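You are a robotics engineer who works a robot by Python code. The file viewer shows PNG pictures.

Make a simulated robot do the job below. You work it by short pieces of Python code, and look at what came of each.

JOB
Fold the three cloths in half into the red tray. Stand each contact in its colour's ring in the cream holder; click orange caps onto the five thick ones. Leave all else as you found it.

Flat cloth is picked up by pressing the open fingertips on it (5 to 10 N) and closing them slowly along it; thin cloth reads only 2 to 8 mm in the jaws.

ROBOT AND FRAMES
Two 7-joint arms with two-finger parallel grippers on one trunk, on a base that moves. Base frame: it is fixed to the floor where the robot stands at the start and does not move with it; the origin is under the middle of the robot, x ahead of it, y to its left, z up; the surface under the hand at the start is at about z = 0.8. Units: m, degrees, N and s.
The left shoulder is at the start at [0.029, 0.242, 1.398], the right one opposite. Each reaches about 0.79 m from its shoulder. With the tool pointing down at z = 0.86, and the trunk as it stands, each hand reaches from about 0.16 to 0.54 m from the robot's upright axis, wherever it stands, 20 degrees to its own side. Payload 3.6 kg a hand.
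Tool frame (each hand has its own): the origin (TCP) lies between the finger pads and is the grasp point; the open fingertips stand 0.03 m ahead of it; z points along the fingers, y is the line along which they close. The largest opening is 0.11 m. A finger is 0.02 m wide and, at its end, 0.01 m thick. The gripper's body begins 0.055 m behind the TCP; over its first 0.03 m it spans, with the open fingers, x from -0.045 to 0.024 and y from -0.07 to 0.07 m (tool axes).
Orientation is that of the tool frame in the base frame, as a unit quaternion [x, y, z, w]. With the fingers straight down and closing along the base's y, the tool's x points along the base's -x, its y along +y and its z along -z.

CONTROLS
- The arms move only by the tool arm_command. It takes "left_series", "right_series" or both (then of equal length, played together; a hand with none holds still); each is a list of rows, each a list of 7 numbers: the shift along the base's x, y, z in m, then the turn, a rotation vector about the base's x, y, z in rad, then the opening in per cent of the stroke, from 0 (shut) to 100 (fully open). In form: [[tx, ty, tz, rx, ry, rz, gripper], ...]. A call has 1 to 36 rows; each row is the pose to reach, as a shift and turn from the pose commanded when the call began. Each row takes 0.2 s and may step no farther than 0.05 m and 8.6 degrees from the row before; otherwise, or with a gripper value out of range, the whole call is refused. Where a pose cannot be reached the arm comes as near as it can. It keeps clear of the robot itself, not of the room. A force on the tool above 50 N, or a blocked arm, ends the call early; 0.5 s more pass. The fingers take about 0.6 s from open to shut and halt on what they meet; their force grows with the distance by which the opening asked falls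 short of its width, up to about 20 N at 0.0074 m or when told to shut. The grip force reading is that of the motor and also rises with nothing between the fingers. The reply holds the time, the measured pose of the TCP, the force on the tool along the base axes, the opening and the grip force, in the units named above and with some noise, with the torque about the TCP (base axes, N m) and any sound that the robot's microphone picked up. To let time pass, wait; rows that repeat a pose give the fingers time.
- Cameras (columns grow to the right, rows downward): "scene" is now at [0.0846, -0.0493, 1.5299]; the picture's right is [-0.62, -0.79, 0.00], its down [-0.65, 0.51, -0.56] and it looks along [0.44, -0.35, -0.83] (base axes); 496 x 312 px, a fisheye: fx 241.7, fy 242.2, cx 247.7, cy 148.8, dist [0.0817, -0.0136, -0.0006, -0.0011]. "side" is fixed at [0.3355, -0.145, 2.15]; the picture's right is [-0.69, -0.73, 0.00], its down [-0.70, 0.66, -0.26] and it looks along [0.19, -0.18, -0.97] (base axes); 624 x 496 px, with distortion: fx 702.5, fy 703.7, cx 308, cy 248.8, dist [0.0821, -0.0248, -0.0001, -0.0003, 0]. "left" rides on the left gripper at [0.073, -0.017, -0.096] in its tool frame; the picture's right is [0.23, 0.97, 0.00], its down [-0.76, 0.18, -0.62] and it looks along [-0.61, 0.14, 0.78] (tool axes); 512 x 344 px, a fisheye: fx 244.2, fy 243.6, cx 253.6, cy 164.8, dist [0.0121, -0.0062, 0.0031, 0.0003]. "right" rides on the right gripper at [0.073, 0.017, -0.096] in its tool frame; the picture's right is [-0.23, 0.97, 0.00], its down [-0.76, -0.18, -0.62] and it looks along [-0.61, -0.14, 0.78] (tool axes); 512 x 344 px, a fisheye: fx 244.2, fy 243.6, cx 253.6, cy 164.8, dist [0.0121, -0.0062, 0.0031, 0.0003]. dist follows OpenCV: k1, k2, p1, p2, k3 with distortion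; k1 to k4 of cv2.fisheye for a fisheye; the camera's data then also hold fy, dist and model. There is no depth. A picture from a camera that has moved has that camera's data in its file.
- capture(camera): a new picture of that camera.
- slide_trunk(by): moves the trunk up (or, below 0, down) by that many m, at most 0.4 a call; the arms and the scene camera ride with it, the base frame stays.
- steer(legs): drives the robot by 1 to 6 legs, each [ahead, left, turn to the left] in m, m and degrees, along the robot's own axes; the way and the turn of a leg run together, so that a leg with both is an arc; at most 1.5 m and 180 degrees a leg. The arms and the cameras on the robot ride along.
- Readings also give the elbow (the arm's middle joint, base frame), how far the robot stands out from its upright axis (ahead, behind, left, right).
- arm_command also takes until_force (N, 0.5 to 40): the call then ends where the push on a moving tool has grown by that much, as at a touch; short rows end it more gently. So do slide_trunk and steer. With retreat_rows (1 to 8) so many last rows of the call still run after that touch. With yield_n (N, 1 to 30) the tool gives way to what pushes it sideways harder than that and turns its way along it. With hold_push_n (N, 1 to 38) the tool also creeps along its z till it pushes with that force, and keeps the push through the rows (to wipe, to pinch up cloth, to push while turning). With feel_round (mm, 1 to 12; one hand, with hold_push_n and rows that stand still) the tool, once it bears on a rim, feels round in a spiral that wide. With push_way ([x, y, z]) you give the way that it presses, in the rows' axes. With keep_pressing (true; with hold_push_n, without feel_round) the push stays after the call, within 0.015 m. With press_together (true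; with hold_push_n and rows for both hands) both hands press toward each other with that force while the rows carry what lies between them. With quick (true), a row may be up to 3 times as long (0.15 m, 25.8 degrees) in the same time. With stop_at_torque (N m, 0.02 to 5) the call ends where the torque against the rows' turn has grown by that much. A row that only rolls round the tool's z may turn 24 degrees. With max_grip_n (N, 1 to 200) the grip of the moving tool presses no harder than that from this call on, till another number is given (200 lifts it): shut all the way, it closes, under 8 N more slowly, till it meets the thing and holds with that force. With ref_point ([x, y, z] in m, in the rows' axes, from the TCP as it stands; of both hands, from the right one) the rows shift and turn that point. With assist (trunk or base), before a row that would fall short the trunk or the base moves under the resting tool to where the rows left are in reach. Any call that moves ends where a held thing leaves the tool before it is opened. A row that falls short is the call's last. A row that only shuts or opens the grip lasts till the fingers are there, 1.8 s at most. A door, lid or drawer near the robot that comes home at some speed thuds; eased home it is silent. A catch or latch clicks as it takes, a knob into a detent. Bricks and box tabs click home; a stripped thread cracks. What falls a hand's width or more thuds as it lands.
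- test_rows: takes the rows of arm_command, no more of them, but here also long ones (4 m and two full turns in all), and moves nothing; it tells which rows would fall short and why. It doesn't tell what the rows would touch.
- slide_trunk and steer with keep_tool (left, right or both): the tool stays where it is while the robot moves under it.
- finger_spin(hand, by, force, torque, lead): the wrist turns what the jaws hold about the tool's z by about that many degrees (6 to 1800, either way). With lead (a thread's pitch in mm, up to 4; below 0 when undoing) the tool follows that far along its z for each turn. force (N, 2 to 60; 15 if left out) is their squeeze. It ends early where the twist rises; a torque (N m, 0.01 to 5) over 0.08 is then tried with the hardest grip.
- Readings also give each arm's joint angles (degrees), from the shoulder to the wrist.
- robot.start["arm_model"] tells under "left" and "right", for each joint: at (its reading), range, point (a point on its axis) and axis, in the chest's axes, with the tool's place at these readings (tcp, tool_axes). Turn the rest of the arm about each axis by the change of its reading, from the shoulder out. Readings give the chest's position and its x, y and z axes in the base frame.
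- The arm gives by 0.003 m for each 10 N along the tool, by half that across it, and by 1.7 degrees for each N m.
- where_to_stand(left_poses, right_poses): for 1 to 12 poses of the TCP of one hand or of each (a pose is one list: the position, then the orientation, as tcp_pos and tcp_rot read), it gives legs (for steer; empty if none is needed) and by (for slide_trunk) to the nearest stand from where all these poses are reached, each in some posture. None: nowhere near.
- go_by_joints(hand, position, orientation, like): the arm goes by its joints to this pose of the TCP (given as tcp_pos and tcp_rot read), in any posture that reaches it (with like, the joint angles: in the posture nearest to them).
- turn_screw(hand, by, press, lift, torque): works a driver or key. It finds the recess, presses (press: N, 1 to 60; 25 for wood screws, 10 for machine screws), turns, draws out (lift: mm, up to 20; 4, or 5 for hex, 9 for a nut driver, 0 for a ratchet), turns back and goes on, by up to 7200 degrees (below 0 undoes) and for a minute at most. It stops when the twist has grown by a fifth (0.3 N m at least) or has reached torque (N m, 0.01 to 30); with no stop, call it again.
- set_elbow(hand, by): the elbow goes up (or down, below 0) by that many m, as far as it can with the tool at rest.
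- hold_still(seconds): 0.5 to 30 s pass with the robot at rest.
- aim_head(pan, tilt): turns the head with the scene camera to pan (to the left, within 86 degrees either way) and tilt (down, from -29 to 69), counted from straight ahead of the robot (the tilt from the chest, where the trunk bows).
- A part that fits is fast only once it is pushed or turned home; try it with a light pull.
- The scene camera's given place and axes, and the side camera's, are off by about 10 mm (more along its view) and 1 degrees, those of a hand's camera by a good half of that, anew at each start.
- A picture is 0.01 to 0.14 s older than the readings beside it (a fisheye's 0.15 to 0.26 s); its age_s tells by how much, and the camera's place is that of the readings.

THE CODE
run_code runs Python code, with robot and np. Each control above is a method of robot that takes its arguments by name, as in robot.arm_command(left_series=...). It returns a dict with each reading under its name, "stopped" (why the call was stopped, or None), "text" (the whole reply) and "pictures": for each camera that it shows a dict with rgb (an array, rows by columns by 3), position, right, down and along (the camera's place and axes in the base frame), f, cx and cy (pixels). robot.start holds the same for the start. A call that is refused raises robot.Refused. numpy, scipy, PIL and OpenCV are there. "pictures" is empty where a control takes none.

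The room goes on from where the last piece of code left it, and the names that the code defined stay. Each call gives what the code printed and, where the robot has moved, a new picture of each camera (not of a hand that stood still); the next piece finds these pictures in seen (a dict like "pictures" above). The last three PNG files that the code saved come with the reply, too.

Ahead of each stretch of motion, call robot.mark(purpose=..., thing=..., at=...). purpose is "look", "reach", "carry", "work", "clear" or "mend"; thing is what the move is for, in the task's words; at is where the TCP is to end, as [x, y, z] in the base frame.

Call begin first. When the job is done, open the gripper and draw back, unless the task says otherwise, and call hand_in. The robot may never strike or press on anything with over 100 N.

Request:
begin()

```text
The code runs in /workdir/runs/start0.
time: 0.0
left_tcp_pos: [0.3467, 0.039, 1.0349]
left_tcp_rot: [-0.002, 1.0, 0.003, 0.0]
left_ft_force: [0.0, 0.0, 0.0]
left_wrist_torque: [0.0, 0.0, 0.0]
left_width: 0.1101
left_finger_force: 0.2
left_joint angles: [41.6, 15.6, -65.5, 104.2, 93.3, -133.4, 120.8]
left_elbow: [0.2369, 0.3, 1.1711]
right_tcp_pos: [0.3527, -0.3207, 1.0077]
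right_tcp_rot: [0.003, 1.0, -0.003, 0.003]
right_ft_force: [0.0, 0.0, 0.0]
right_wrist_torque: [0.0, 0.0, 0.0]
right_width: 0.1101
right_finger_force: 0.0
right_joint angles: [5.4, 22.5, -2.4, 111.2, 144.7, 147.1, 131.5]
right_elbow: [0.0779, -0.3601, 1.1118]
trunk travel left (down, up): [-0.512, 0.252]
robot x, y, heading: [-0.0032, 0.0013, 0.3]
stands out: [0.41, 0.28, 0.36, 0.43]
chest position: [0.0093, -0.0002, 1.3981]
chest axes: [[0.9997, 0.0, -0.0246], [0.0, 1.0, 0.0001], [0.0246, -0.0001, 0.9997]]
head pan, tilt: [-38.0, 55.8]
at 0 s; pictures: scene, right, left, side
```

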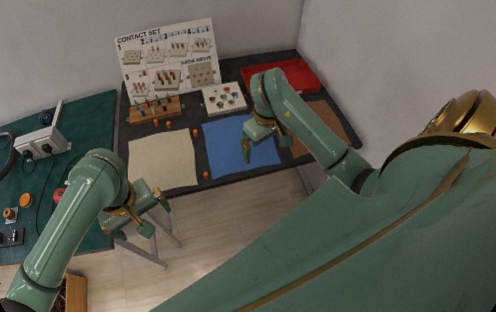

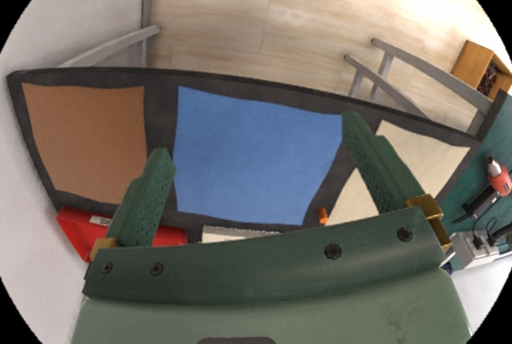

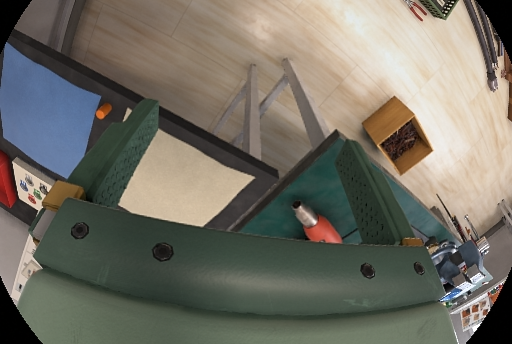

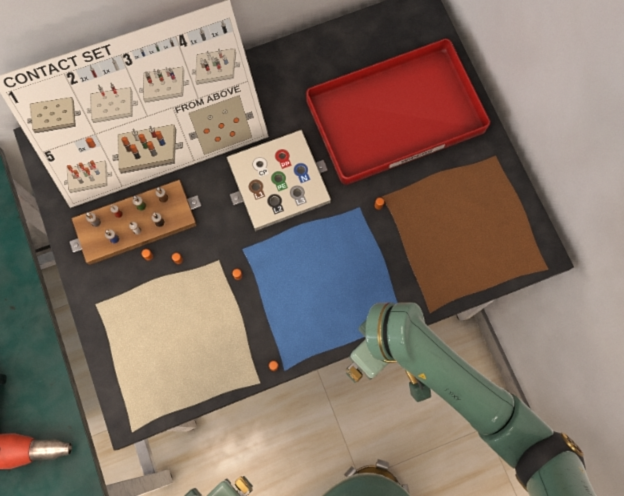

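```python
import numpy as np, cv2, os
from PIL import Image
print(os.getcwd())
S=robot.start
print(S.keys())
for k,v in S.items():
    if k not in('pictures','text'): print(k,v)
for k,p in S['pictures'].items():
    print(k,{a:b for a,b in p.items() if a!='rgb'}, p['rgb'].shape)
def up(img,box=None,s=3,name='a.png'):
    if box: x0,y0,x1,y1=box; img=img[y0:y1,x0:x1]
    im=cv2.resize(img,None,fx=s,fy=s,interpolation=cv2.INTER_CUBIC)
    Image.fromarray(im).save(name)
side0=S['pictures']['side']
up(side0['rgb'],(0,0,290,220),4,'a.png')
up(side0['rgb'],(60,110,400,300),4,'b.png')
up(S['pictures']['scene']['rgb'],(100,10,370,210),4,'c.png')
```

```text
/workdir/runs/start0
dict_keys(['stopped', 'text', 'time', 'left_tcp_pos', 'left_tcp_rot', 'left_ft_force', 'left_wrist_torque', 'left_width', 'left_finger_force', 'left_joint angles', 'left_elbow', 'right_tcp_pos', 'right_tcp_rot', 'right_ft_force', 'right_wrist_torque', 'right_width', 'right_finger_force', 'right_joint angles', 'right_elbow', 'trunk travel left (down, up)', 'robot x, y, heading', 'stands out', 'chest position', 'chest axes', 'head pan, tilt', 'pictures', 'arm_model'])
stopped None
time 0.0
left_tcp_pos [0.3467, 0.039, 1.0349]
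left_tcp_rot [-0.002, 1.0, 0.003, 0.0]
left_ft_force [0.0, 0.0, 0.0]
left_wrist_torque [0.0, 0.0, 0.0]
left_width 0.1101
left_finger_force 0.2
left_joint angles [41.6, 15.6, -65.5, 104.2, 93.3, -133.4, 120.8]
left_elbow [0.2369, 0.3, 1.1711]
right_tcp_pos [0.3527, -0.3207, 1.0077]
right_tcp_rot [0.003, 1.0, -0.003, 0.003]
right_ft_force [0.0, 0.0, 0.0]
right_wrist_torque [0.0, 0.0, 0.0]
right_width 0.1101
right_finger_force 0.0
right_joint angles [5.4, 22.5, -2.4, 111.2, 144.7, 147.1, 131.5]
right_elbow [0.0779, -0.3601, 1.1118]
trunk travel left (down, up) [-0.512, 0.252]
robot x, y, heading [-0.0032, 0.0013, 0.3]
stands out [0.41, 0.28, 0.36, 0.43]
chest position [0.0093, -0.0002, 1.3981]
chest axes [[0.9997, 0.0, -0.0246], [0.0, 1.0, 0.0001], [0.0246, -0.0001, 0.9997]]
head pan, tilt [-38.0, 55.8]
arm_model {'left': {'at': [41.65, 15.59, -65.49, 104.17, 93.34, -133.41, 120.84], 'range': [[-66.0, 170.0], [-23.0, 147.0], [-147.0, 147.0], [2.0, 144.0], [-164.0, 164.0], [-164.0, 164.0], [-172.0, 172.0]], 'point': [[0.0195, 0.1738, 0.0002], [0.0195, 0.2418, 0.0002], [0.0795, 0.267, -0.0671], [0.2331, 0.3001, -0.2216], [0.2823, 0.2171, -0.2167], [0.3414, 0.0378, -0.1645], [0.3427, 0.0381, -0.2195]], 'axis': [[0.0, -1.0, 0.0001], [0.747, 0.0001, 0.6648], [-0.6403, -0.2687, 0.7195], [-0.6056, -0.3996, -0.6882], [-0.3013, 0.9155, -0.2665], [-0.7568, 0.4384, 0.4848], [-0.0243, -0.0066, 0.9997]], 'slides': [False, False, False, False, False, False, False], 'tcp': [0.346, 0.039, -0.3544], 'tool_axes': [[-0.9997, -0.0029, -0.0243], [-0.0031, 1.0, 0.0065], [0.0243, 0.0066, -0.9997]]}, 'right': {'at': [5.42, 22.46, -2.39, 111.21, 144.71, 147.13, 131.53], 'range': [[-66.0, 170.0], [-23.0, 147.0], [-147.0, 147.0], [2.0, 144.0], [-164.0, 164.0], [-164.0, 164.0], [-172.0, 172.0]], 'point':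 [[0.0195, -0.1736, 0.0003], [0.0195, -0.2416, 0.0003], [0.0277, -0.2774, -0.0858], [0.0759, -0.3597, -0.2845], [0.1715, -0.3536, -0.2712], [0.3472, -0.3195, -0.1916], [0.3488, -0.3198, -0.2466]], 'axis': [[0.0, -1.0, 0.0001], [-0.9955, 0.0, -0.0948], [0.0877, -0.3821, -0.9199], [0.0053, -0.9233, 0.384], [0.897, 0.1742, 0.4063], [0.666, 0.5684, -0.483], [0.0306, -0.0052, -0.9995]], 'slides': [False, False, False, False, False, False, False], 'tcp': [0.353, -0.3205, -0.3815], 'tool_axes': [[-0.9995, 0.0048, -0.0306], [0.0049, 1.0, -0.0051], [0.0306, -0.0052, -0.9995]]}}
scene {'position': array([ 0.0846, -0.0493,  1.5299]), 'right': array([-6.161e-01, -7.876e-01,  1.000e-04]), 'down': array([-0.6519,  0.5098, -0.5614]), 'along': array([ 0.4421, -0.346 , -0.8275]), 'f': 241.7, 'cx': 247.7, 'cy': 148.8, 'fy': 242.2, 'dist': array([ 0.0817, -0.0136, -0.0006, -0.0011]), 'model': 'fisheye', 'age_s': 0.17} (312, 496, 3)
right {'position': array([ 0.2796, -0.3029,  1.103 ]), 'right': array([ 0.2315,  0.9729, -0.0041]), 'down': array([ 0.7578, -0.1777,  0.6279]), 'along': array([ 0.6101, -0.1484, -0.7783]), 'f': 244.2, 'cx': 253.6, 'cy': 164.8, 'fy': 243.6, 'dist': array([ 0.0121, -0.0062,  0.0031,  0.0003]), 'model': 'fisheye', 'age_s': 0.223} (344, 512, 3)
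left {'position': array([0.2741, 0.0214, 1.1304]), 'right': array([-0.2304,  0.9731,  0.0066]), 'down': array([0.7617, 0.1761, 0.6235]), 'along': array([ 0.6056,  0.1487, -0.7818]), 'f': 244.2, 'cx': 253.6, 'cy': 164.8, 'fy': 243.6, 'dist': array([ 0.0121, -0.0062,  0.0031,  0.0003]), 'model': 'fisheye', 'age_s': 0.235} (344, 512, 3)
side {'position': array([ 0.3355, -0.145 ,  2.15  ]), 'right': array([-0.6865, -0.7271,  0.    ]), 'down': array([-0.7029,  0.6636, -0.2559]), 'along': array([ 0.1861, -0.1757, -0.9667]), 'f': 702.5, 'cx': 308.0, 'cy': 248.8, 'fy': 703.7, 'dist': array([ 0.0821, -0.0248, -0.0001, -0.0003,  0.    ]), 'model': 'radial', 'age_s': 0.067} (496, 624, 3)
at 0 s; pictures: a.png, b.png, c.png
```

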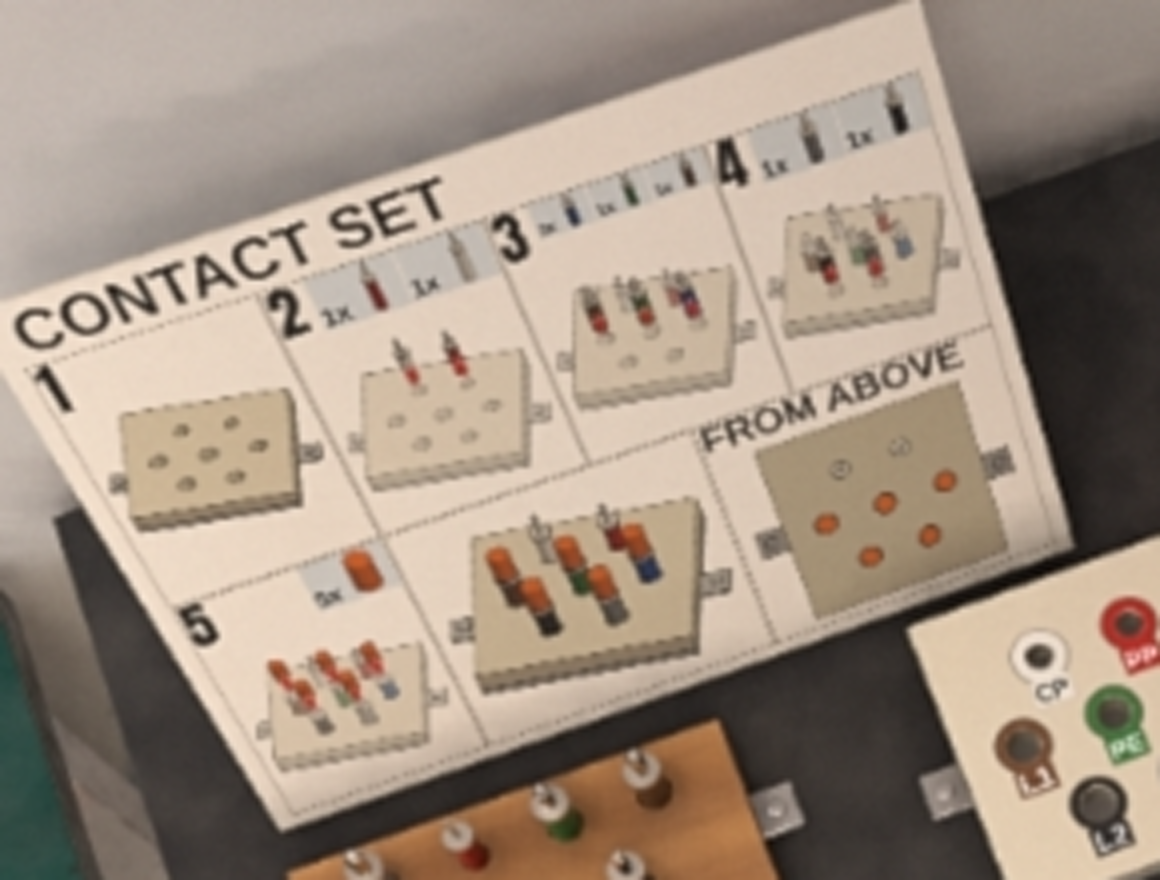

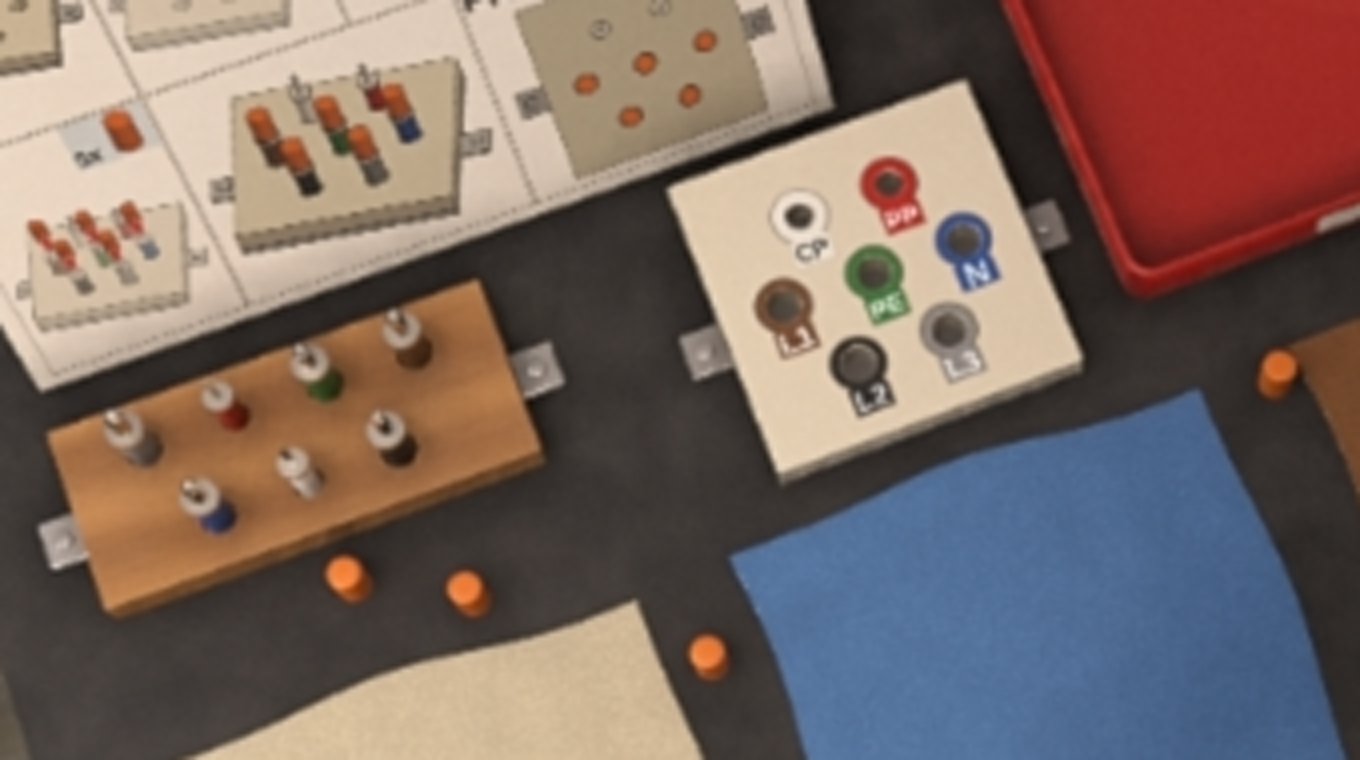

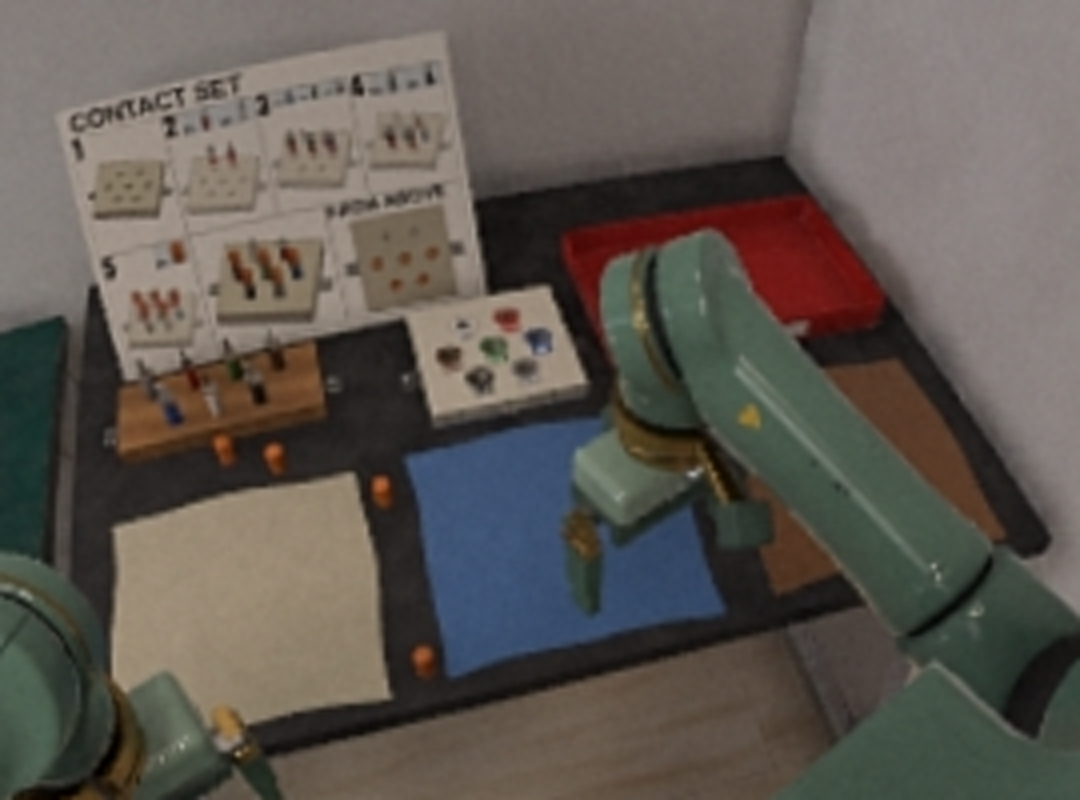

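```python
from scipy.spatial.transform import Rotation as Rot
from scipy.optimize import least_squares
def camR(c):
    r=np.array(c['right'],float);d=np.array(c['down'],float);a=np.array(c['along'],float)
    M=np.stack([r,d,a],1)
    U,_,Vt=np.linalg.svd(M); return U@Vt
def proj(c,P):
    P=np.atleast_2d(np.array(P,float))
    q=(P-np.array(c['position']))@camR(c)
    k=c['dist']
    if c['model']=='fisheye':
        r=np.hypot(q[:,0],q[:,1]); th=np.arctan2(r,q[:,2])
        thd=th*(1+k[0]*th**2+k[1]*th**4+k[2]*th**6+k[3]*th**8)
        s=thd/np.maximum(r,1e-12)
        x=q[:,0]*s;y=q[:,1]*s
    else:
        x=q[:,0]/q[:,2];y=q[:,1]/q[:,2];r2=x*x+y*y
        f=1+k[0]*r2+k[1]*r2**2+k[4]*r2**3
        x,y=x*f+2*k[2]*x*y+k[3]*(r2+2*x*x), y*f+k[2]*(r2+2*y*y)+2*k[3]*x*y
    return np.stack([c['f']*x+c['cx'],c['fy']*y+c['cy']],1)
def ray(c,uv):
    uv=np.atleast_2d(np.array(uv,float))
    x=(uv[:,0]-c['cx'])/c['f'];y=(uv[:,1]-c['cy'])/c['fy'];k=c['dist']
    if c['model']=='fisheye':
        thd=np.hypot(x,y);th=thd.copy()
        for _ in range(30): th=thd/(1+k[0]*th**2+k[1]*th**4+k[2]*th**6+k[3]*th**8)
        s=np.sin(th)/np.maximum(thd,1e-12)
        q=np.stack([x*s,y*s,np.cos(th)],1)
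    else:
        xd,yd=x.copy(),y.copy()
        for _ in range(30):
            r2=x*x+y*y;f=1+k[0]*r2+k[1]*r2**2+k[4]*r2**3
            x=(xd-2*k[2]*x*y-k[3]*(r2+2*x*x))/f; y=(yd-k[2]*(r2+2*y*y)-2*k[3]*x*y)/f
        q=np.stack([x,y,np.ones_like(x)],1);q/=np.linalg.norm(q,axis=1)[:,None]
    return q@camR(c).T
def onz(c,uv,z):
    d=ray(c,uv);p=np.array(c['position']);t=(z-p[2])/d[:,2]
    return p+d*t[:,None]
def tri(obs):
    A=np.zeros((3,3));b=np.zeros(3)
    for c,uv in obs:
        d=ray(c,uv)[0];M=np.eye(3)-np.outer(d,d);A+=M;b+=M@np.array(c['position'])
    P=np.linalg.solve(A,b)
    return P,[np.round(proj(c,P)[0]-np.array(uv),1) for c,uv in obs]
np.set_printoptions(precision=4,suppress=True,linewidth=160)
sc0=S['pictures']['scene'];r0=S['pictures']['right'];l0=S['pictures']['left']
pts={'tblFL':(113,449),'tblFR':(573,266),'cr1':(96,304),'cr2':(219,260),'cr3':(260,383),'cr4':(132,431),'bl1':(243,249),'bl2':(360,208),'bl4':(284,370),'br1':(383,196),'br2':(497,156),'br3':(548,269),'br4':(429,312),
'trayTL':(306,92),'trayTR':(448,39),'trayBR':(491,124),'trayBL':(343,183),'hTL':(227,157),'hTR':(301,130),'hBR':(330,200),'hBL':(255,228),'cap1':(146,254),'cap2':(177,258),'cap3':(237,274),'cap4':(273,366),'cap5':(379,203)}
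for k,v in pts.items(): print(k,onz(side0,v,0.8)[0])
for n,a,b in [('cr2',(219,260),(189,128)),('cr1',(96,304),(128,141)),('cr3',(260,383),(197.5,184.5)),('bl1',(243,249),(201.5,123.5)),('bl4',(284,370),(212,179)),('br2',(497,156),(324.5,99.7)),('br3',(548,269),(351,144.5)),('hTL',(227,157),(201,88.5)),('hTR',(301,130),(237,81.3))]:
    print(n,tri([(side0,a),(sc0,b)]))
```

```text
tblFL [0.5652 0.1282 0.8   ]
tblFR [ 0.2146 -0.7431  0.8   ]
cr1 [ 0.7965 -0.0168  0.8   ]
cr2 [ 0.6995 -0.2467  0.8   ]
cr3 [ 0.4674 -0.145   0.8   ]
cr4 [0.5659 0.0835 0.8   ]
bl1 [ 0.6837 -0.2962  0.8   ]
bl2 [ 0.5852 -0.525   0.8   ]
bl4 [ 0.454  -0.1943  0.8   ]
br1 [ 0.5714 -0.5766  0.8   ]
br2 [ 0.4725 -0.806   0.8   ]
br3 [ 0.2435 -0.7036  0.8   ]
br4 [ 0.3426 -0.474   0.8   ]
trayTL [ 0.8459 -0.6211  0.8   ]
trayTR [ 0.7265 -0.9253  0.8   ]
trayBR [ 0.5293 -0.8488  0.8   ]
trayBL [ 0.6471 -0.5372  0.8   ]
hTL [ 0.8511 -0.4031  0.8   ]
hTR [ 0.7905 -0.5546  0.8   ]
hBR [ 0.639  -0.4928  0.8   ]
hBL [ 0.6995 -0.3427  0.8   ]
cap1 [ 0.8073 -0.1504  0.8   ]
cap2 [ 0.7594 -0.1893  0.8   ]
cap3 [ 0.654  -0.2536  0.8   ]
cap4 [ 0.4738 -0.1842  0.8   ]
cap5 [ 0.5664 -0.5603  0.8   ]
cr2 (array([ 0.7051, -0.2422,  0.786 ]), [array([-2.7,  1.3]), array([ 1.4, -0.4])])
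cr1 (array([ 0.7972, -0.0091,  0.7998]), [array([-3.4,  2.5]), array([ 1.7, -0.8])])
cr3 (array([ 0.4704, -0.1393,  0.7856]), [array([-2.8,  1.5]), array([ 1.6, -0.6])])
bl1 (array([ 0.6874, -0.2919,  0.7928]), [array([-2.5,  1. ]), array([ 1.3, -0.3])])
bl4 (array([ 0.4568, -0.19  ,  0.7868]), [array([-2.4,  1.1]), array([ 1.4, -0.4])])
br2 (array([ 0.4799, -0.8126,  0.7761]), [array([-3.4, -0.1]), array([1.5, 0. ])])
br3 (array([ 0.246 , -0.7127,  0.7698]), [array([-2.9, -0.5]), array([1.4, 0.2])])
hTL (array([ 0.8499, -0.3934,  0.8107]), [array([-3.8,  1.4]), array([ 1.8, -0.4])])
hTR (array([ 0.7906, -0.547 ,  0.8079]), [array([-2.8,  0.7]), array([ 1.3, -0.2])])
at 0 s; pictures: none, as the robot has not moved
```

```python
def avgcap(cam,n=6):
    ims=[];c=None
    for i in range(n):
        r=robot.capture(camera=cam);c=r['pictures'][cam];ims.append(c['rgb'].astype(np.float32))
    c=dict(c);c['rgbf']=np.mean(ims,0);c['rgb']=np.clip(c['rgbf']+.5,0,255).astype(np.uint8);return c
side1=avgcap('side',8); sc1=avgcap('scene',8)
TH=np.radians(-21.9)
U=np.array([np.cos(TH),np.sin(TH),0]);V=np.array([-np.sin(TH),np.cos(TH),0]);Z=np.array([0,0,1.])
def T2B(u,v,z): return u*U+v*V+z*Z
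def B2T(P): 
    P=np.array(P,float); return np.stack([P@U,P@V,P@Z],-1)
def rect(c,z,ur=(0.42,1.15),vr=(-0.7,0.42),res=0.001,name=None,grid=0.05):
    us=np.arange(ur[1],ur[0],-res);vs=np.arange(vr[1],vr[0],-res)
    vv,uu=np.meshgrid(vs,us)
    P=uu.reshape(-1,1)*U+vv.reshape(-1,1)*V+z*Z
    m=proj(c,P).reshape(len(us),len(vs),2).astype(np.float32)
    im=cv2.remap(c['rgb'],m[...,0],m[...,1],cv2.INTER_CUBIC)
    if grid:
        im=im.copy();ov=im.copy()
        for u in np.arange(np.ceil(ur[0]/grid)*grid,ur[1],grid):
            y=int(round((ur[1]-u)/res));cv2.line(ov,(0,y),(im.shape[1],y),(0,255,255),1);cv2.putText(im,'%.2f'%u,(2,y-2),0,0.4,(255,255,0),1);cv2.putText(ov,'%.2f'%u,(2,y-2),0,0.4,(255,255,0),1)
        for v in np.arange(np.ceil(vr[0]/grid)*grid,vr[1],grid):
            x=int(round((vr[1]-v)/res));cv2.line(ov,(x,0),(x,im.shape[0]),(0,255,255),1);cv2.putText(im,'%.2f'%v,(x+2,12),0,0.4,(255,255,0),1);cv2.putText(ov,'%.2f'%v,(x+2,12),0,0.4,(255,255,0),1)
        im=cv2.addWeighted(im,.75,ov,.25,0)
    if name: Image.fromarray(im).save(name)
    return im
rect(side1,0.8,name='a.png');rect(sc1,0.8,name='b.png')
up(side1['rgb'],None,2,'c.png')
```

```text
at 0 s; pictures: a.png, b.png, c.png
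```

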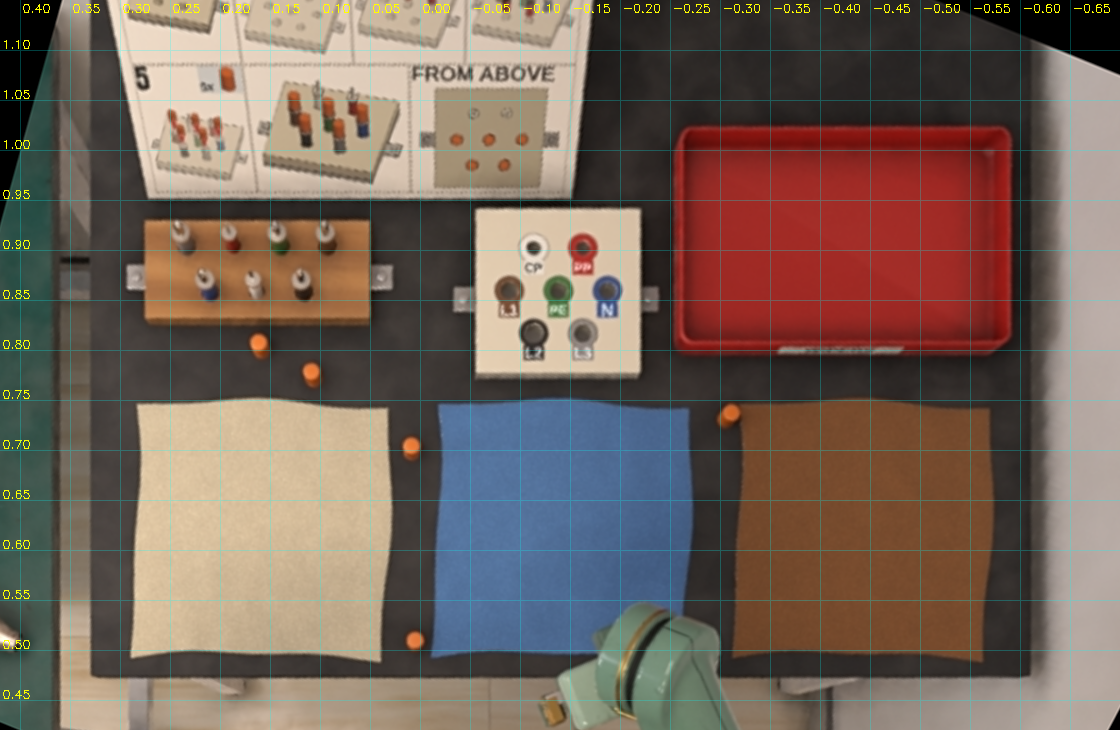

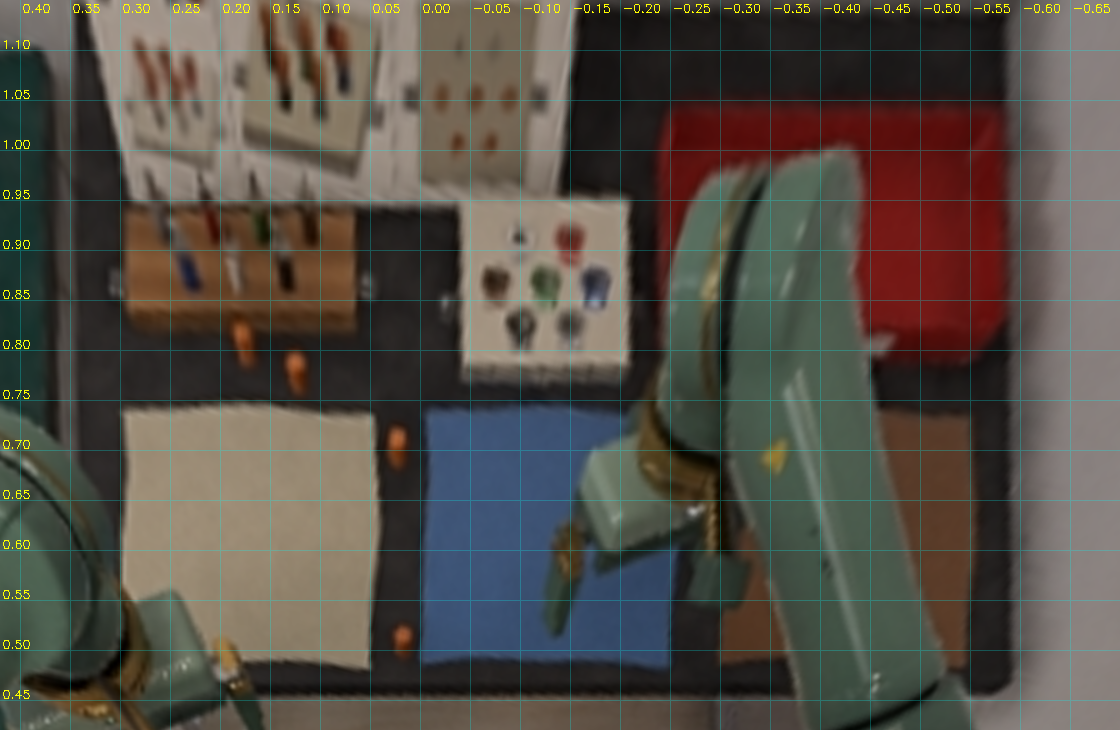

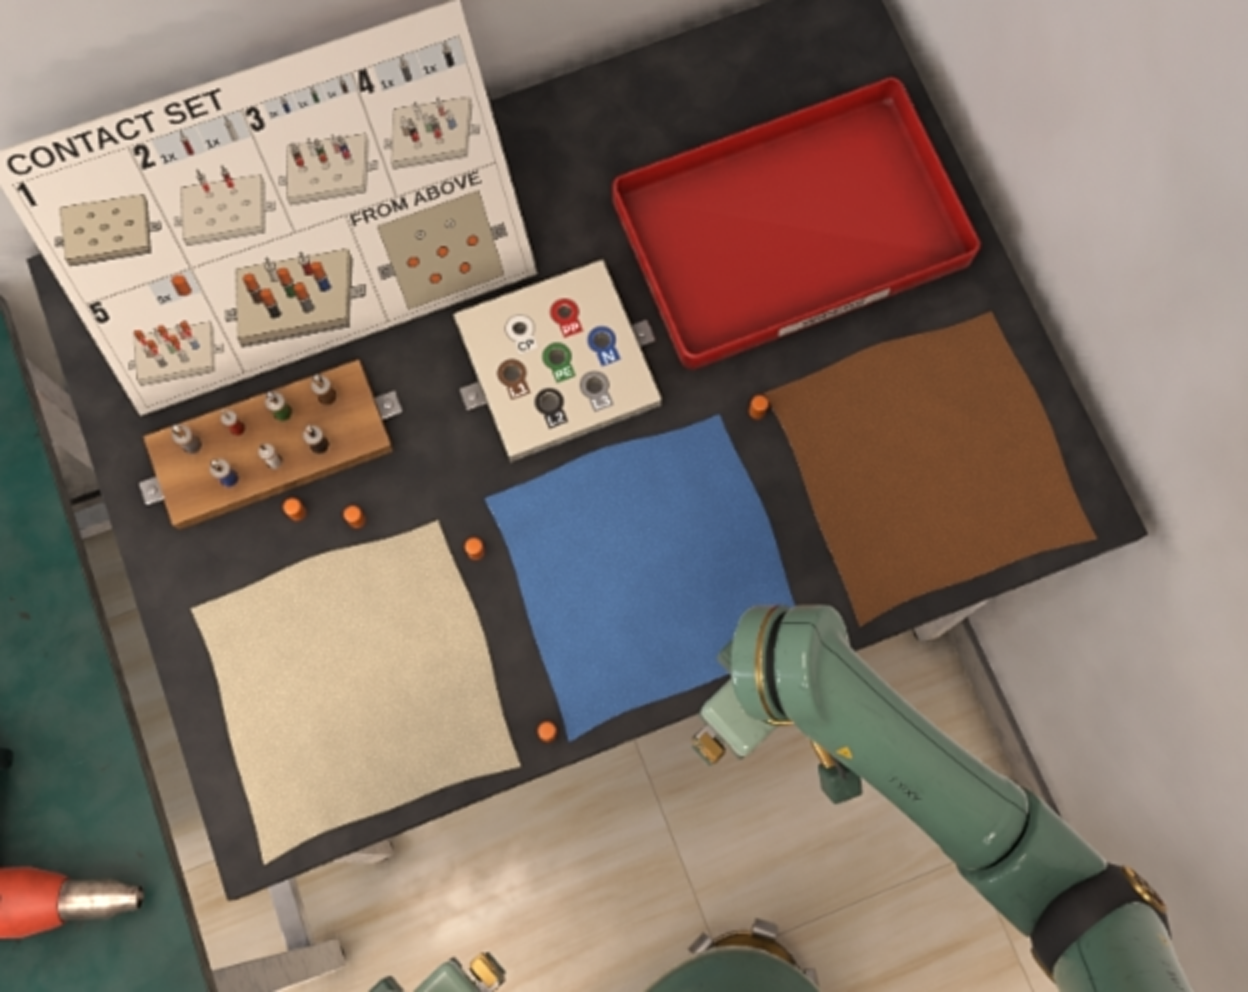

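```python
print('wall',B2T(onz(side1,[(482,312),(527,422)],0.0)), B2T(onz(side1,[(486,311),(531,420)],0.07)))
print('legs',B2T(onz(side1,[(110,485),(170,470),(148,475),(460,317),(194,425)],0.0)))
def toolR(yaw=0,pitch=0,roll=0):
    # fingers down, closing along table v at yaw 0; yaw about z (deg); pitch>0 tips fingers toward +u ; roll>0 tips fingers toward +v
    R0=np.array([[-1,0,0],[0,1,0],[0,0,-1.]])
    R=Rot.from_euler('z',TH).as_matrix()@Rot.from_euler('x',roll,degrees=True).as_matrix()@Rot.from_euler('y',-pitch,degrees=True).as_matrix()@Rot.from_euler('z',yaw,degrees=True).as_matrix()@R0
    return R
def pose(u,v,z,yaw=0,pitch=0,roll=0):
    return list(map(float,T2B(u,v,z)))+list(map(float,Rot.from_matrix(toolR(yaw,pitch,roll)).as_quat()))
print(B2T(toolR(0,20)[:,2]),B2T(toolR(90,0)[:,0]),B2T(toolR(0,0,20)[:,2]))
def wts(L,R_):
    kw={}
    if L: kw['left_poses']=L
    if R_: kw['right_poses']=R_
    try:
        r=robot.where_to_stand(**kw); return r['text']
    except Exception as e: return str(e)
print(wts([pose(0.97,-0.325,0.84,-90)],[pose(0.97,-0.495,0.84,90)]))
print(wts([pose(0.97,-0.325,0.84,-90,30)],[pose(0.97,-0.495,0.84,90,30)]))
print(wts([pose(0.62,-0.355,0.83,-90)],[pose(0.62,-0.525,0.83,90)]))
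print(wts([pose(0.9,-0.15,0.87,0),pose(0.91,0.2,0.87,0)],None))
print(wts(None,[pose(0.9,-0.15,0.87,0)]))
```

```text
wall [[ 0.5124 -0.6424  0.    ]
 [ 0.1702 -0.6245  0.    ]] [[ 0.5061 -0.634   0.07  ]
 [ 0.1775 -0.6175  0.07  ]]
legs [[ 0.4515  0.567   0.    ]
 [ 0.4258  0.3959  0.    ]
 [ 0.4365  0.4586  0.    ]
 [ 0.5227 -0.5733  0.    ]
 [ 0.5186  0.2916  0.    ]]
[ 0.342   0.     -0.9397] [-0. -1.  0.] [ 0.      0.342  -0.9397]
legs: None
by: None
legs: [[0.15, -0.375, 0.0], [0.0, 0.0, -30.0]]
by: -0.3
legs: [[0.15, -0.375, 0.0], [0.0, 0.0, -15.0]]
by: -0.2
legs: [[0.3, -0.3, 0.0], [0.0, 0.0, -30.0]]
by: -0.2
legs: [[0.225, -0.075, 0.0]]
by: -0.3
at 0 s; pictures: scene, side
```

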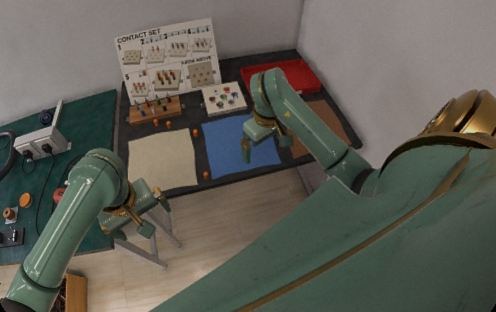

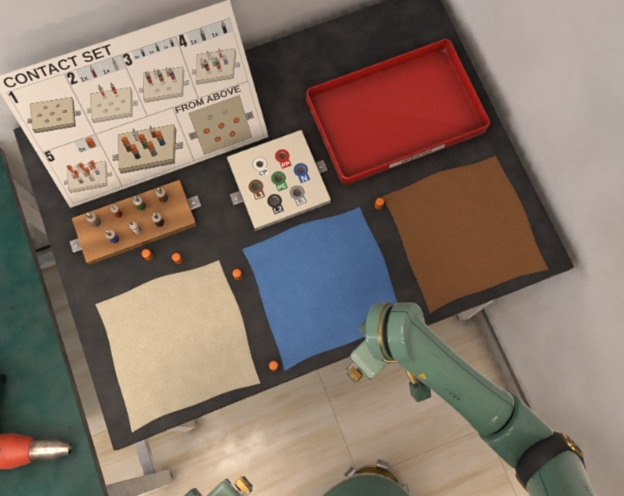

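```python
AM=S['arm_model']
def rotm(ax,a): return Rot.from_rotvec(np.array(ax)/np.linalg.norm(ax)*np.radians(a)).as_matrix()
def fk(h,q):
    m=AM[h];R=np.eye(3);t=np.zeros(3);pts=[]
    for i in range(7):
        p=np.array(m['point'][i]);pts.append(R@p+t)
        Ri=rotm(m['axis'][i],q[i]-m['at'][i]);t=t+R@(p-Ri@p);R=R@Ri
    return R@np.array(m['tcp'])+t,R@np.array(m['tool_axes']).T,np.array(pts)
def chest_of(r): return np.array(r['chest position']),np.array(r['chest axes']).T
cp,cR=chest_of(S)
for h in('left','right'):
    p,R,pts=fk(h,S[h+'_joint angles']);print(cp+cR@p,S[h+'_tcp_pos'],Rot.from_matrix(cR@R).as_quat(),cp+cR@pts[3])
def chest_at(u,v,relh,z,bow=1.4):
    Rz=Rot.from_euler('z',np.degrees(TH)+relh,degrees=True).as_matrix();Rb=Rot.from_euler('y',bow,degrees=True).as_matrix()
    return T2B(u,v,z)+Rz@np.array([0.51*np.sin(np.radians(bow)),0,0]),Rz@Rb
def ik(h,ch,P,R,q0,w=0.002,qref=None):
    cp,cR=ch;Pl=cR.T@(np.array(P)-cp);Rl=cR.T@R;rg=np.array(AM[h]['range'])
    qref=np.array(q0 if qref is None else qref,float)
    def f(q):
        p,Rr,_=fk(h,q);return np.r_[(p-Pl)*10,Rot.from_matrix(Rr@Rl.T).as_rotvec()*2,w*np.radians(q-qref)]
    s=least_squares(f,np.clip(q0,rg[:,0]+.1,rg[:,1]-.1),bounds=(rg[:,0],rg[:,1]),x_scale=50,max_nfev=60)
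    p,Rr,pts=fk(h,s.x)
    return s.x,np.linalg.norm(p-Pl),np.degrees(np.linalg.norm(Rot.from_matrix(Rr@Rl.T).as_rotvec())),B2T(cp+pts@cR.T)
ch=chest_at(0.15,-0.14,0,1.30)
for h,v in(('left',-0.055),('right',-0.225)):
    for yaw in(-90,0,90):
        q,e,ea,pts=ik(h,ch,T2B(0.62,v,0.83),toolR(yaw),S[h+'_joint angles'])
        print(h,yaw,q.round(0),round(e,4),round(ea,1),pts[3])
r=robot.test_rows(right_series=[[0.2,0.1,-0.1,0,0,0,100],[0.4,0.1,-0.1,0,0,0,100]]);print({k:v for k,v in r.items() if k!='pictures'})
```

```text
[0.3462 0.0389 1.0351] [0.3467, 0.039, 1.0349] [-0.0011  1.      0.0033 -0.0002] [0.2367 0.3    1.1707]
[ 0.3527 -0.321   1.0079] [0.3527, -0.3207, 1.0077] [ 0.002   1.     -0.0032  0.0029] [ 0.0781 -0.3601  1.1118]
left -90 [ 49.  12. -70.  63.  77. -94. -14.] 0.0 0.0 [0.417  0.1372 1.0955]
left 0 [  42.    8.  -56.   63.   68. -102.   73.] 0.0 0.0 [0.3965 0.1215 1.0721]
left 90 [  37.    4.  -46.   63.   61. -106.  160.] 0.0 0.0 [0.3821 0.1054 1.0586]
right -90 [ 28. -23.  14.  79.  84. 164. 172.] 0.0996 24.3 [ 0.3384 -0.2664  1.0539]
right 0 [ 29.  -8. -19.  63. 145. 112. 164.] 0.0 0.0 [ 0.3496 -0.3266  1.0408]
right 90 [ 31.  -4. -28.  63. 155. 111.  80.] 0.0 0.0 [ 0.3592 -0.3486  1.0435]
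{'stopped': None, 'text': 'right hand would fall short: row 2 (row 2: the arm is stretched; short by 0.2 m and 0.0 degrees; the last pose is in reach with the trunk moved by -0.45 m; with assist the robot looks for a place from which the rows are in reach)', 'right hand would fall short': 'row 2 (row 2: the arm is stretched; short by 0.2 m and 0.0 degrees; the last pose is in reach with the trunk moved by -0.45 m; with assist the robot looks for a place from which the rows are in reach)'}
at 0 s; pictures: scene, side
```

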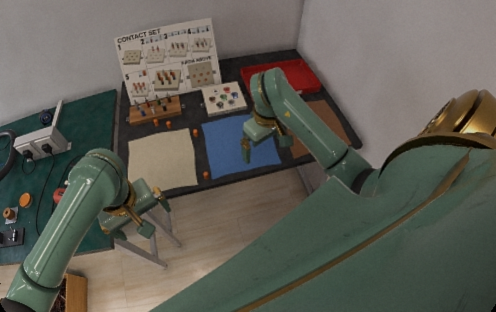

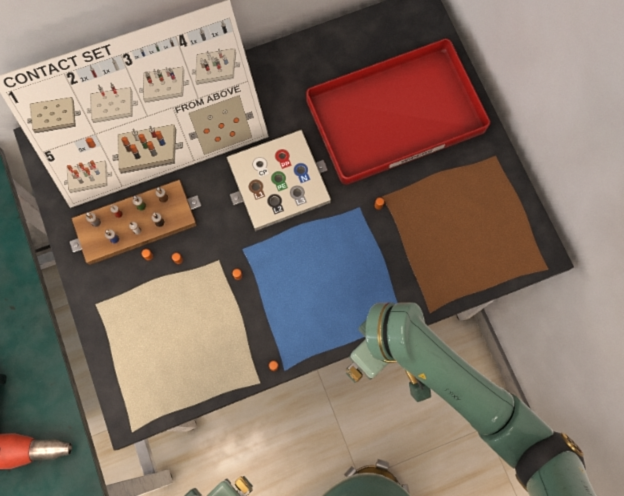

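```python
import re
for zt in (0.85,0.95,1.05):
  for x in (0.55,0.58,0.61,0.64,0.67,0.70,0.73,0.76,0.79,0.82,0.85):
    r=robot.test_rows(right_series=[[x-0.3527,0.079,zt-1.0077,0,0,0,100]])
    t=r['text'];m=re.search(r'trunk moved by (-?[\d.]+)',t)
    print(zt,x,m.group(1) if m else t[:200])
```

```text
0.85 0.55 -0.15
0.85 0.58 -0.2
0.85 0.61 -0.25
0.85 0.64 -0.3
0.85 0.67 -0.35
0.85 0.7 -0.4
0.85 0.73 -0.35
0.85 0.76 -0.45
0.85 0.79 -0.3
0.85 0.82 -0.3
0.85 0.85 -0.3
0.95 0.55 every row is in reach
0.95 0.58 -0.1
0.95 0.61 -0.2
0.95 0.64 -0.25
0.95 0.67 -0.2
0.95 0.7 -0.3
0.95 0.73 -0.4
0.95 0.76 -0.3
0.95 0.79 -0.15
0.95 0.82 -0.3
0.95 0.85 -0.3
1.05 0.55 every row is in reach
1.05 0.58 every row is in reach
1.05 0.61 every row is in reach
1.05 0.64 -0.1
1.05 0.67 -0.2
1.05 0.7 -0.4
1.05 0.73 -0.3
1.05 0.76 right hand would fall short: row 1 (row 1: the arm is stretched; short by 0.157 m and 0.0 degrees; no clear posture reaches the last pose from here; it does with the base 0.2 m ahead and 0.0 to the le
1.05 0.79 -0.15
1.05 0.82 -0.3
1.05 0.85 right hand would fall short: row 1 (row 1: the arm is stretched; short by 0.249 m and 0.0 degrees; no clear posture reaches the last pose from here; it does with the base 0.3 m ahead and 0.0 to the le
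at 0 s; pictures: scene, side
```

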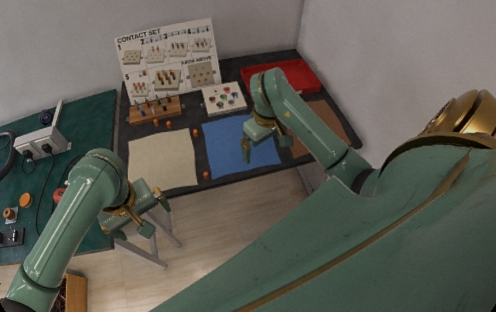

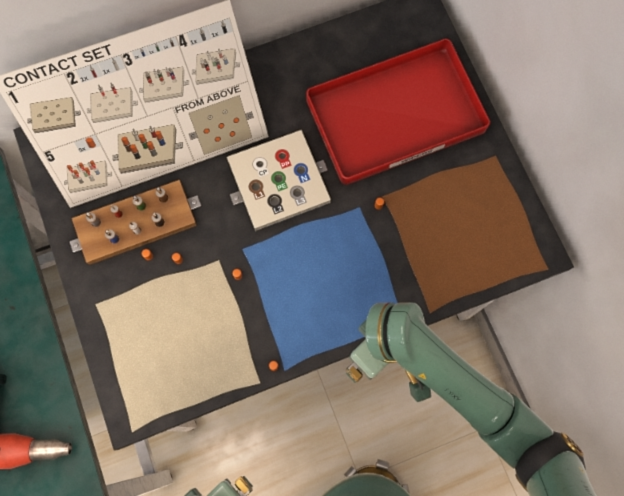

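```python
for zt in (0.85,0.95):
  for x in (0.58,0.61,0.64,0.66,0.68,0.70,0.72,0.74,0.76,0.78):
    r=robot.test_rows(right_series=[[x-0.3527,0.079,zt-1.0077,0,0,0,100]])
    t=r['text'];print(zt,x,t[60:260])
```

```text
0.85 0.58 hed; short by 0.056 m and 0.0 degrees; the last pose is in reach with the trunk moved by -0.2 m; with assist the robot looks for a place from which the rows are in reach)
0.85 0.61 hed; short by 0.081 m and 0.0 degrees; the last pose is in reach with the trunk moved by -0.25 m; with assist the robot looks for a place from which the rows are in reach)
0.85 0.64 hed; short by 0.108 m and 0.0 degrees; the last pose is in reach with the trunk moved by -0.3 m; with assist the robot looks for a place from which the rows are in reach)
0.85 0.66 hed; short by 0.125 m and 0.0 degrees; the last pose is in reach with the trunk moved by -0.3 m; with assist the robot looks for a place from which the rows are in reach)
0.85 0.68 hed; short by 0.143 m and 0.0 degrees; the last pose is in reach with the trunk moved by -0.35 m; with assist the robot looks for a place from which the rows are in reach)
0.85 0.7 hed; short by 0.161 m and 0.0 degrees; the last pose is in reach with the trunk moved by -0.4 m; with assist the robot looks for a place from which the rows are in reach)
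0.85 0.72 hed; short by 0.179 m and 0.0 degrees; the last pose is in reach with the trunk moved by -0.45 m; with assist the robot looks for a place from which the rows are in reach)
0.85 0.74 hed; short by 0.197 m and 0.0 degrees; the last pose is in reach with the trunk moved by -0.4 m; with assist the robot looks for a place from which the rows are in reach)
0.85 0.76 hed; short by 0.216 m and 0.0 degrees; the last pose is in reach with the trunk moved by -0.45 m; with assist the robot looks for a place from which the rows are in reach)
0.85 0.78 hed; short by 0.234 m and 0.0 degrees; the last pose is in reach with the trunk moved by -0.5 m; with assist the robot looks for a place from which the rows are in reach)
0.95 0.58 hed; short by 0.005 m and 0.0 degrees; the last pose is in reach with the trunk moved by -0.1 m; with assist the robot looks for a place from which the rows are in reach)
0.95 0.61 hed; short by 0.034 m and 0.0 degrees; the last pose is in reach with the trunk moved by -0.2 m; with assist the robot looks for a place from which the rows are in reach)
0.95 0.64 hed; short by 0.063 m and 0.0 degrees; the last pose is in reach with the trunk moved by -0.25 m; with assist the robot looks for a place from which the rows are in reach)
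0.95 0.66 hed; short by 0.082 m and 0.0 degrees; the last pose is in reach with the trunk moved by -0.3 m; with assist the robot looks for a place from which the rows are in reach)
0.95 0.68 hed; short by 0.101 m and 0.0 degrees; the last pose is in reach with the trunk moved by -0.25 m; with assist the robot looks for a place from which the rows are in reach)
0.95 0.7 hed; short by 0.121 m and 0.0 degrees; the last pose is in reach with the trunk moved by -0.3 m; with assist the robot looks for a place from which the rows are in reach)
0.95 0.72 hed; short by 0.141 m and 0.0 degrees; the last pose is in reach with the trunk moved by -0.35 m; with assist the robot looks for a place from which the rows are in reach)
0.95 0.74 hed; short by 0.161 m and 0.0 degrees; the last pose is in reach with the trunk moved by -0.45 m; with assist the robot looks for a place from which the rows are in reach)
0.95 0.76 hed; short by 0.18 m and 0.0 degrees; no clear posture reaches the last pose from here; it does with the base 0.1 m ahead and 0.0 to the left and the trunk moved by -0.3; with assist the robot looks f
0.95 0.78 hed; short by 0.2 m and 0.0 degrees; no clear posture reaches the last pose from here; it does with the base 0.2 m ahead and 0.0 to the left and the trunk moved by -0.15; with assist the robot looks f
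at 0 s; pictures: scene, side
```

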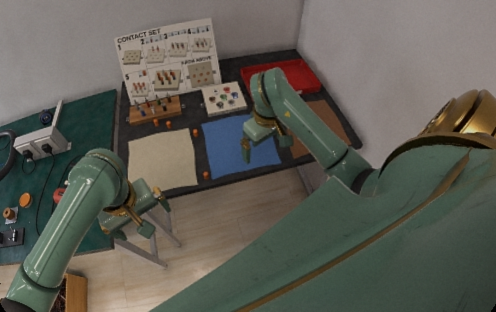

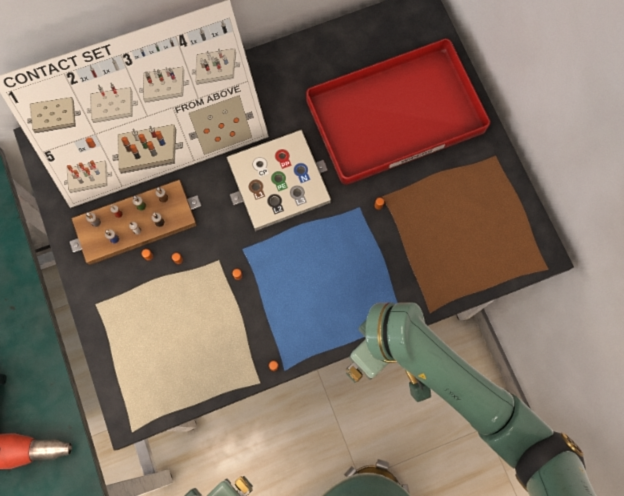

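```python
def wts2(L,R_):
    kw={}
    if L: kw['left_poses']=L
    if R_: kw['right_poses']=R_
    r=robot.where_to_stand(**kw)
    if r['legs'] is None: return None
    x,y,h=-0.0032,0.0013,0.3
    for a,b,t in r['legs']:
        x+=a*np.cos(np.radians(h))-b*np.sin(np.radians(h));y+=a*np.sin(np.radians(h))+b*np.cos(np.radians(h));h+=t
    return B2T([x,y,0])[:2],round(h+21.9,1),r['by']
for u in (0.9,0.95,1.0,1.05,1.1,1.15,1.2):
    print(u,wts2(None,[pose(u,-0.4,0.87,0)]),wts2(None,[pose(u,-0.4,1.1,0)]))
print(wts2([pose(0.97,-0.325,0.93,-90,45),pose(0.86,-0.325,0.84,-90,30),pose(0.62,-0.355,0.83,-90)],[pose(0.97,-0.495,0.93,90,45),pose(0.86,-0.495,0.84,90,30),pose(0.62,-0.525,0.83,90)]))
print(wts2([pose(0.97,-0.325,0.93,-90,45),pose(0.86,-0.325,0.84,-90,30),pose(0.62,-0.055,0.83,-90)],[pose(0.97,-0.495,0.93,90,45),pose(0.86,-0.495,0.84,90,30),pose(0.62,-0.225,0.83,90)]))
print(wts2([pose(0.97,-0.325,0.93,-90,45),pose(0.86,-0.325,0.84,-90,30),pose(0.62,0.245,0.83,-90)],[pose(0.97,-0.495,0.93,90,45),pose(0.86,-0.495,0.84,90,30),pose(0.62,0.075,0.83,90)]))
```

```text
0.9 (array([ 0.2899, -0.1233]), 22.2, -0.2) (array([ 0.2899, -0.1233]), 22.2, -0.1)
0.95 (array([ 0.2899, -0.1233]), 22.2, -0.3) (array([ 0.3593, -0.095 ]), 22.2, -0.2)
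1.0 (array([ 0.3877, -0.1644]), 22.2, -0.2) (array([ 0.3877, -0.1644]), 22.2, -0.2)
1.05 (array([ 0.3466, -0.2622]), 52.2, -0.2) (array([ 0.3466, -0.2622]), 52.2, -0.1)
1.1 (array([ 0.3466, -0.2622]), 52.2, -0.2) (array([ 0.3466, -0.2622]), 52.2, -0.2)
1.15 None None
1.2 None None
(array([ 0.3466, -0.2622]), -7.8, -0.2)
(array([ 0.3466, -0.2622]), -7.8, -0.2)
None
at 0 s; pictures: scene, side
```

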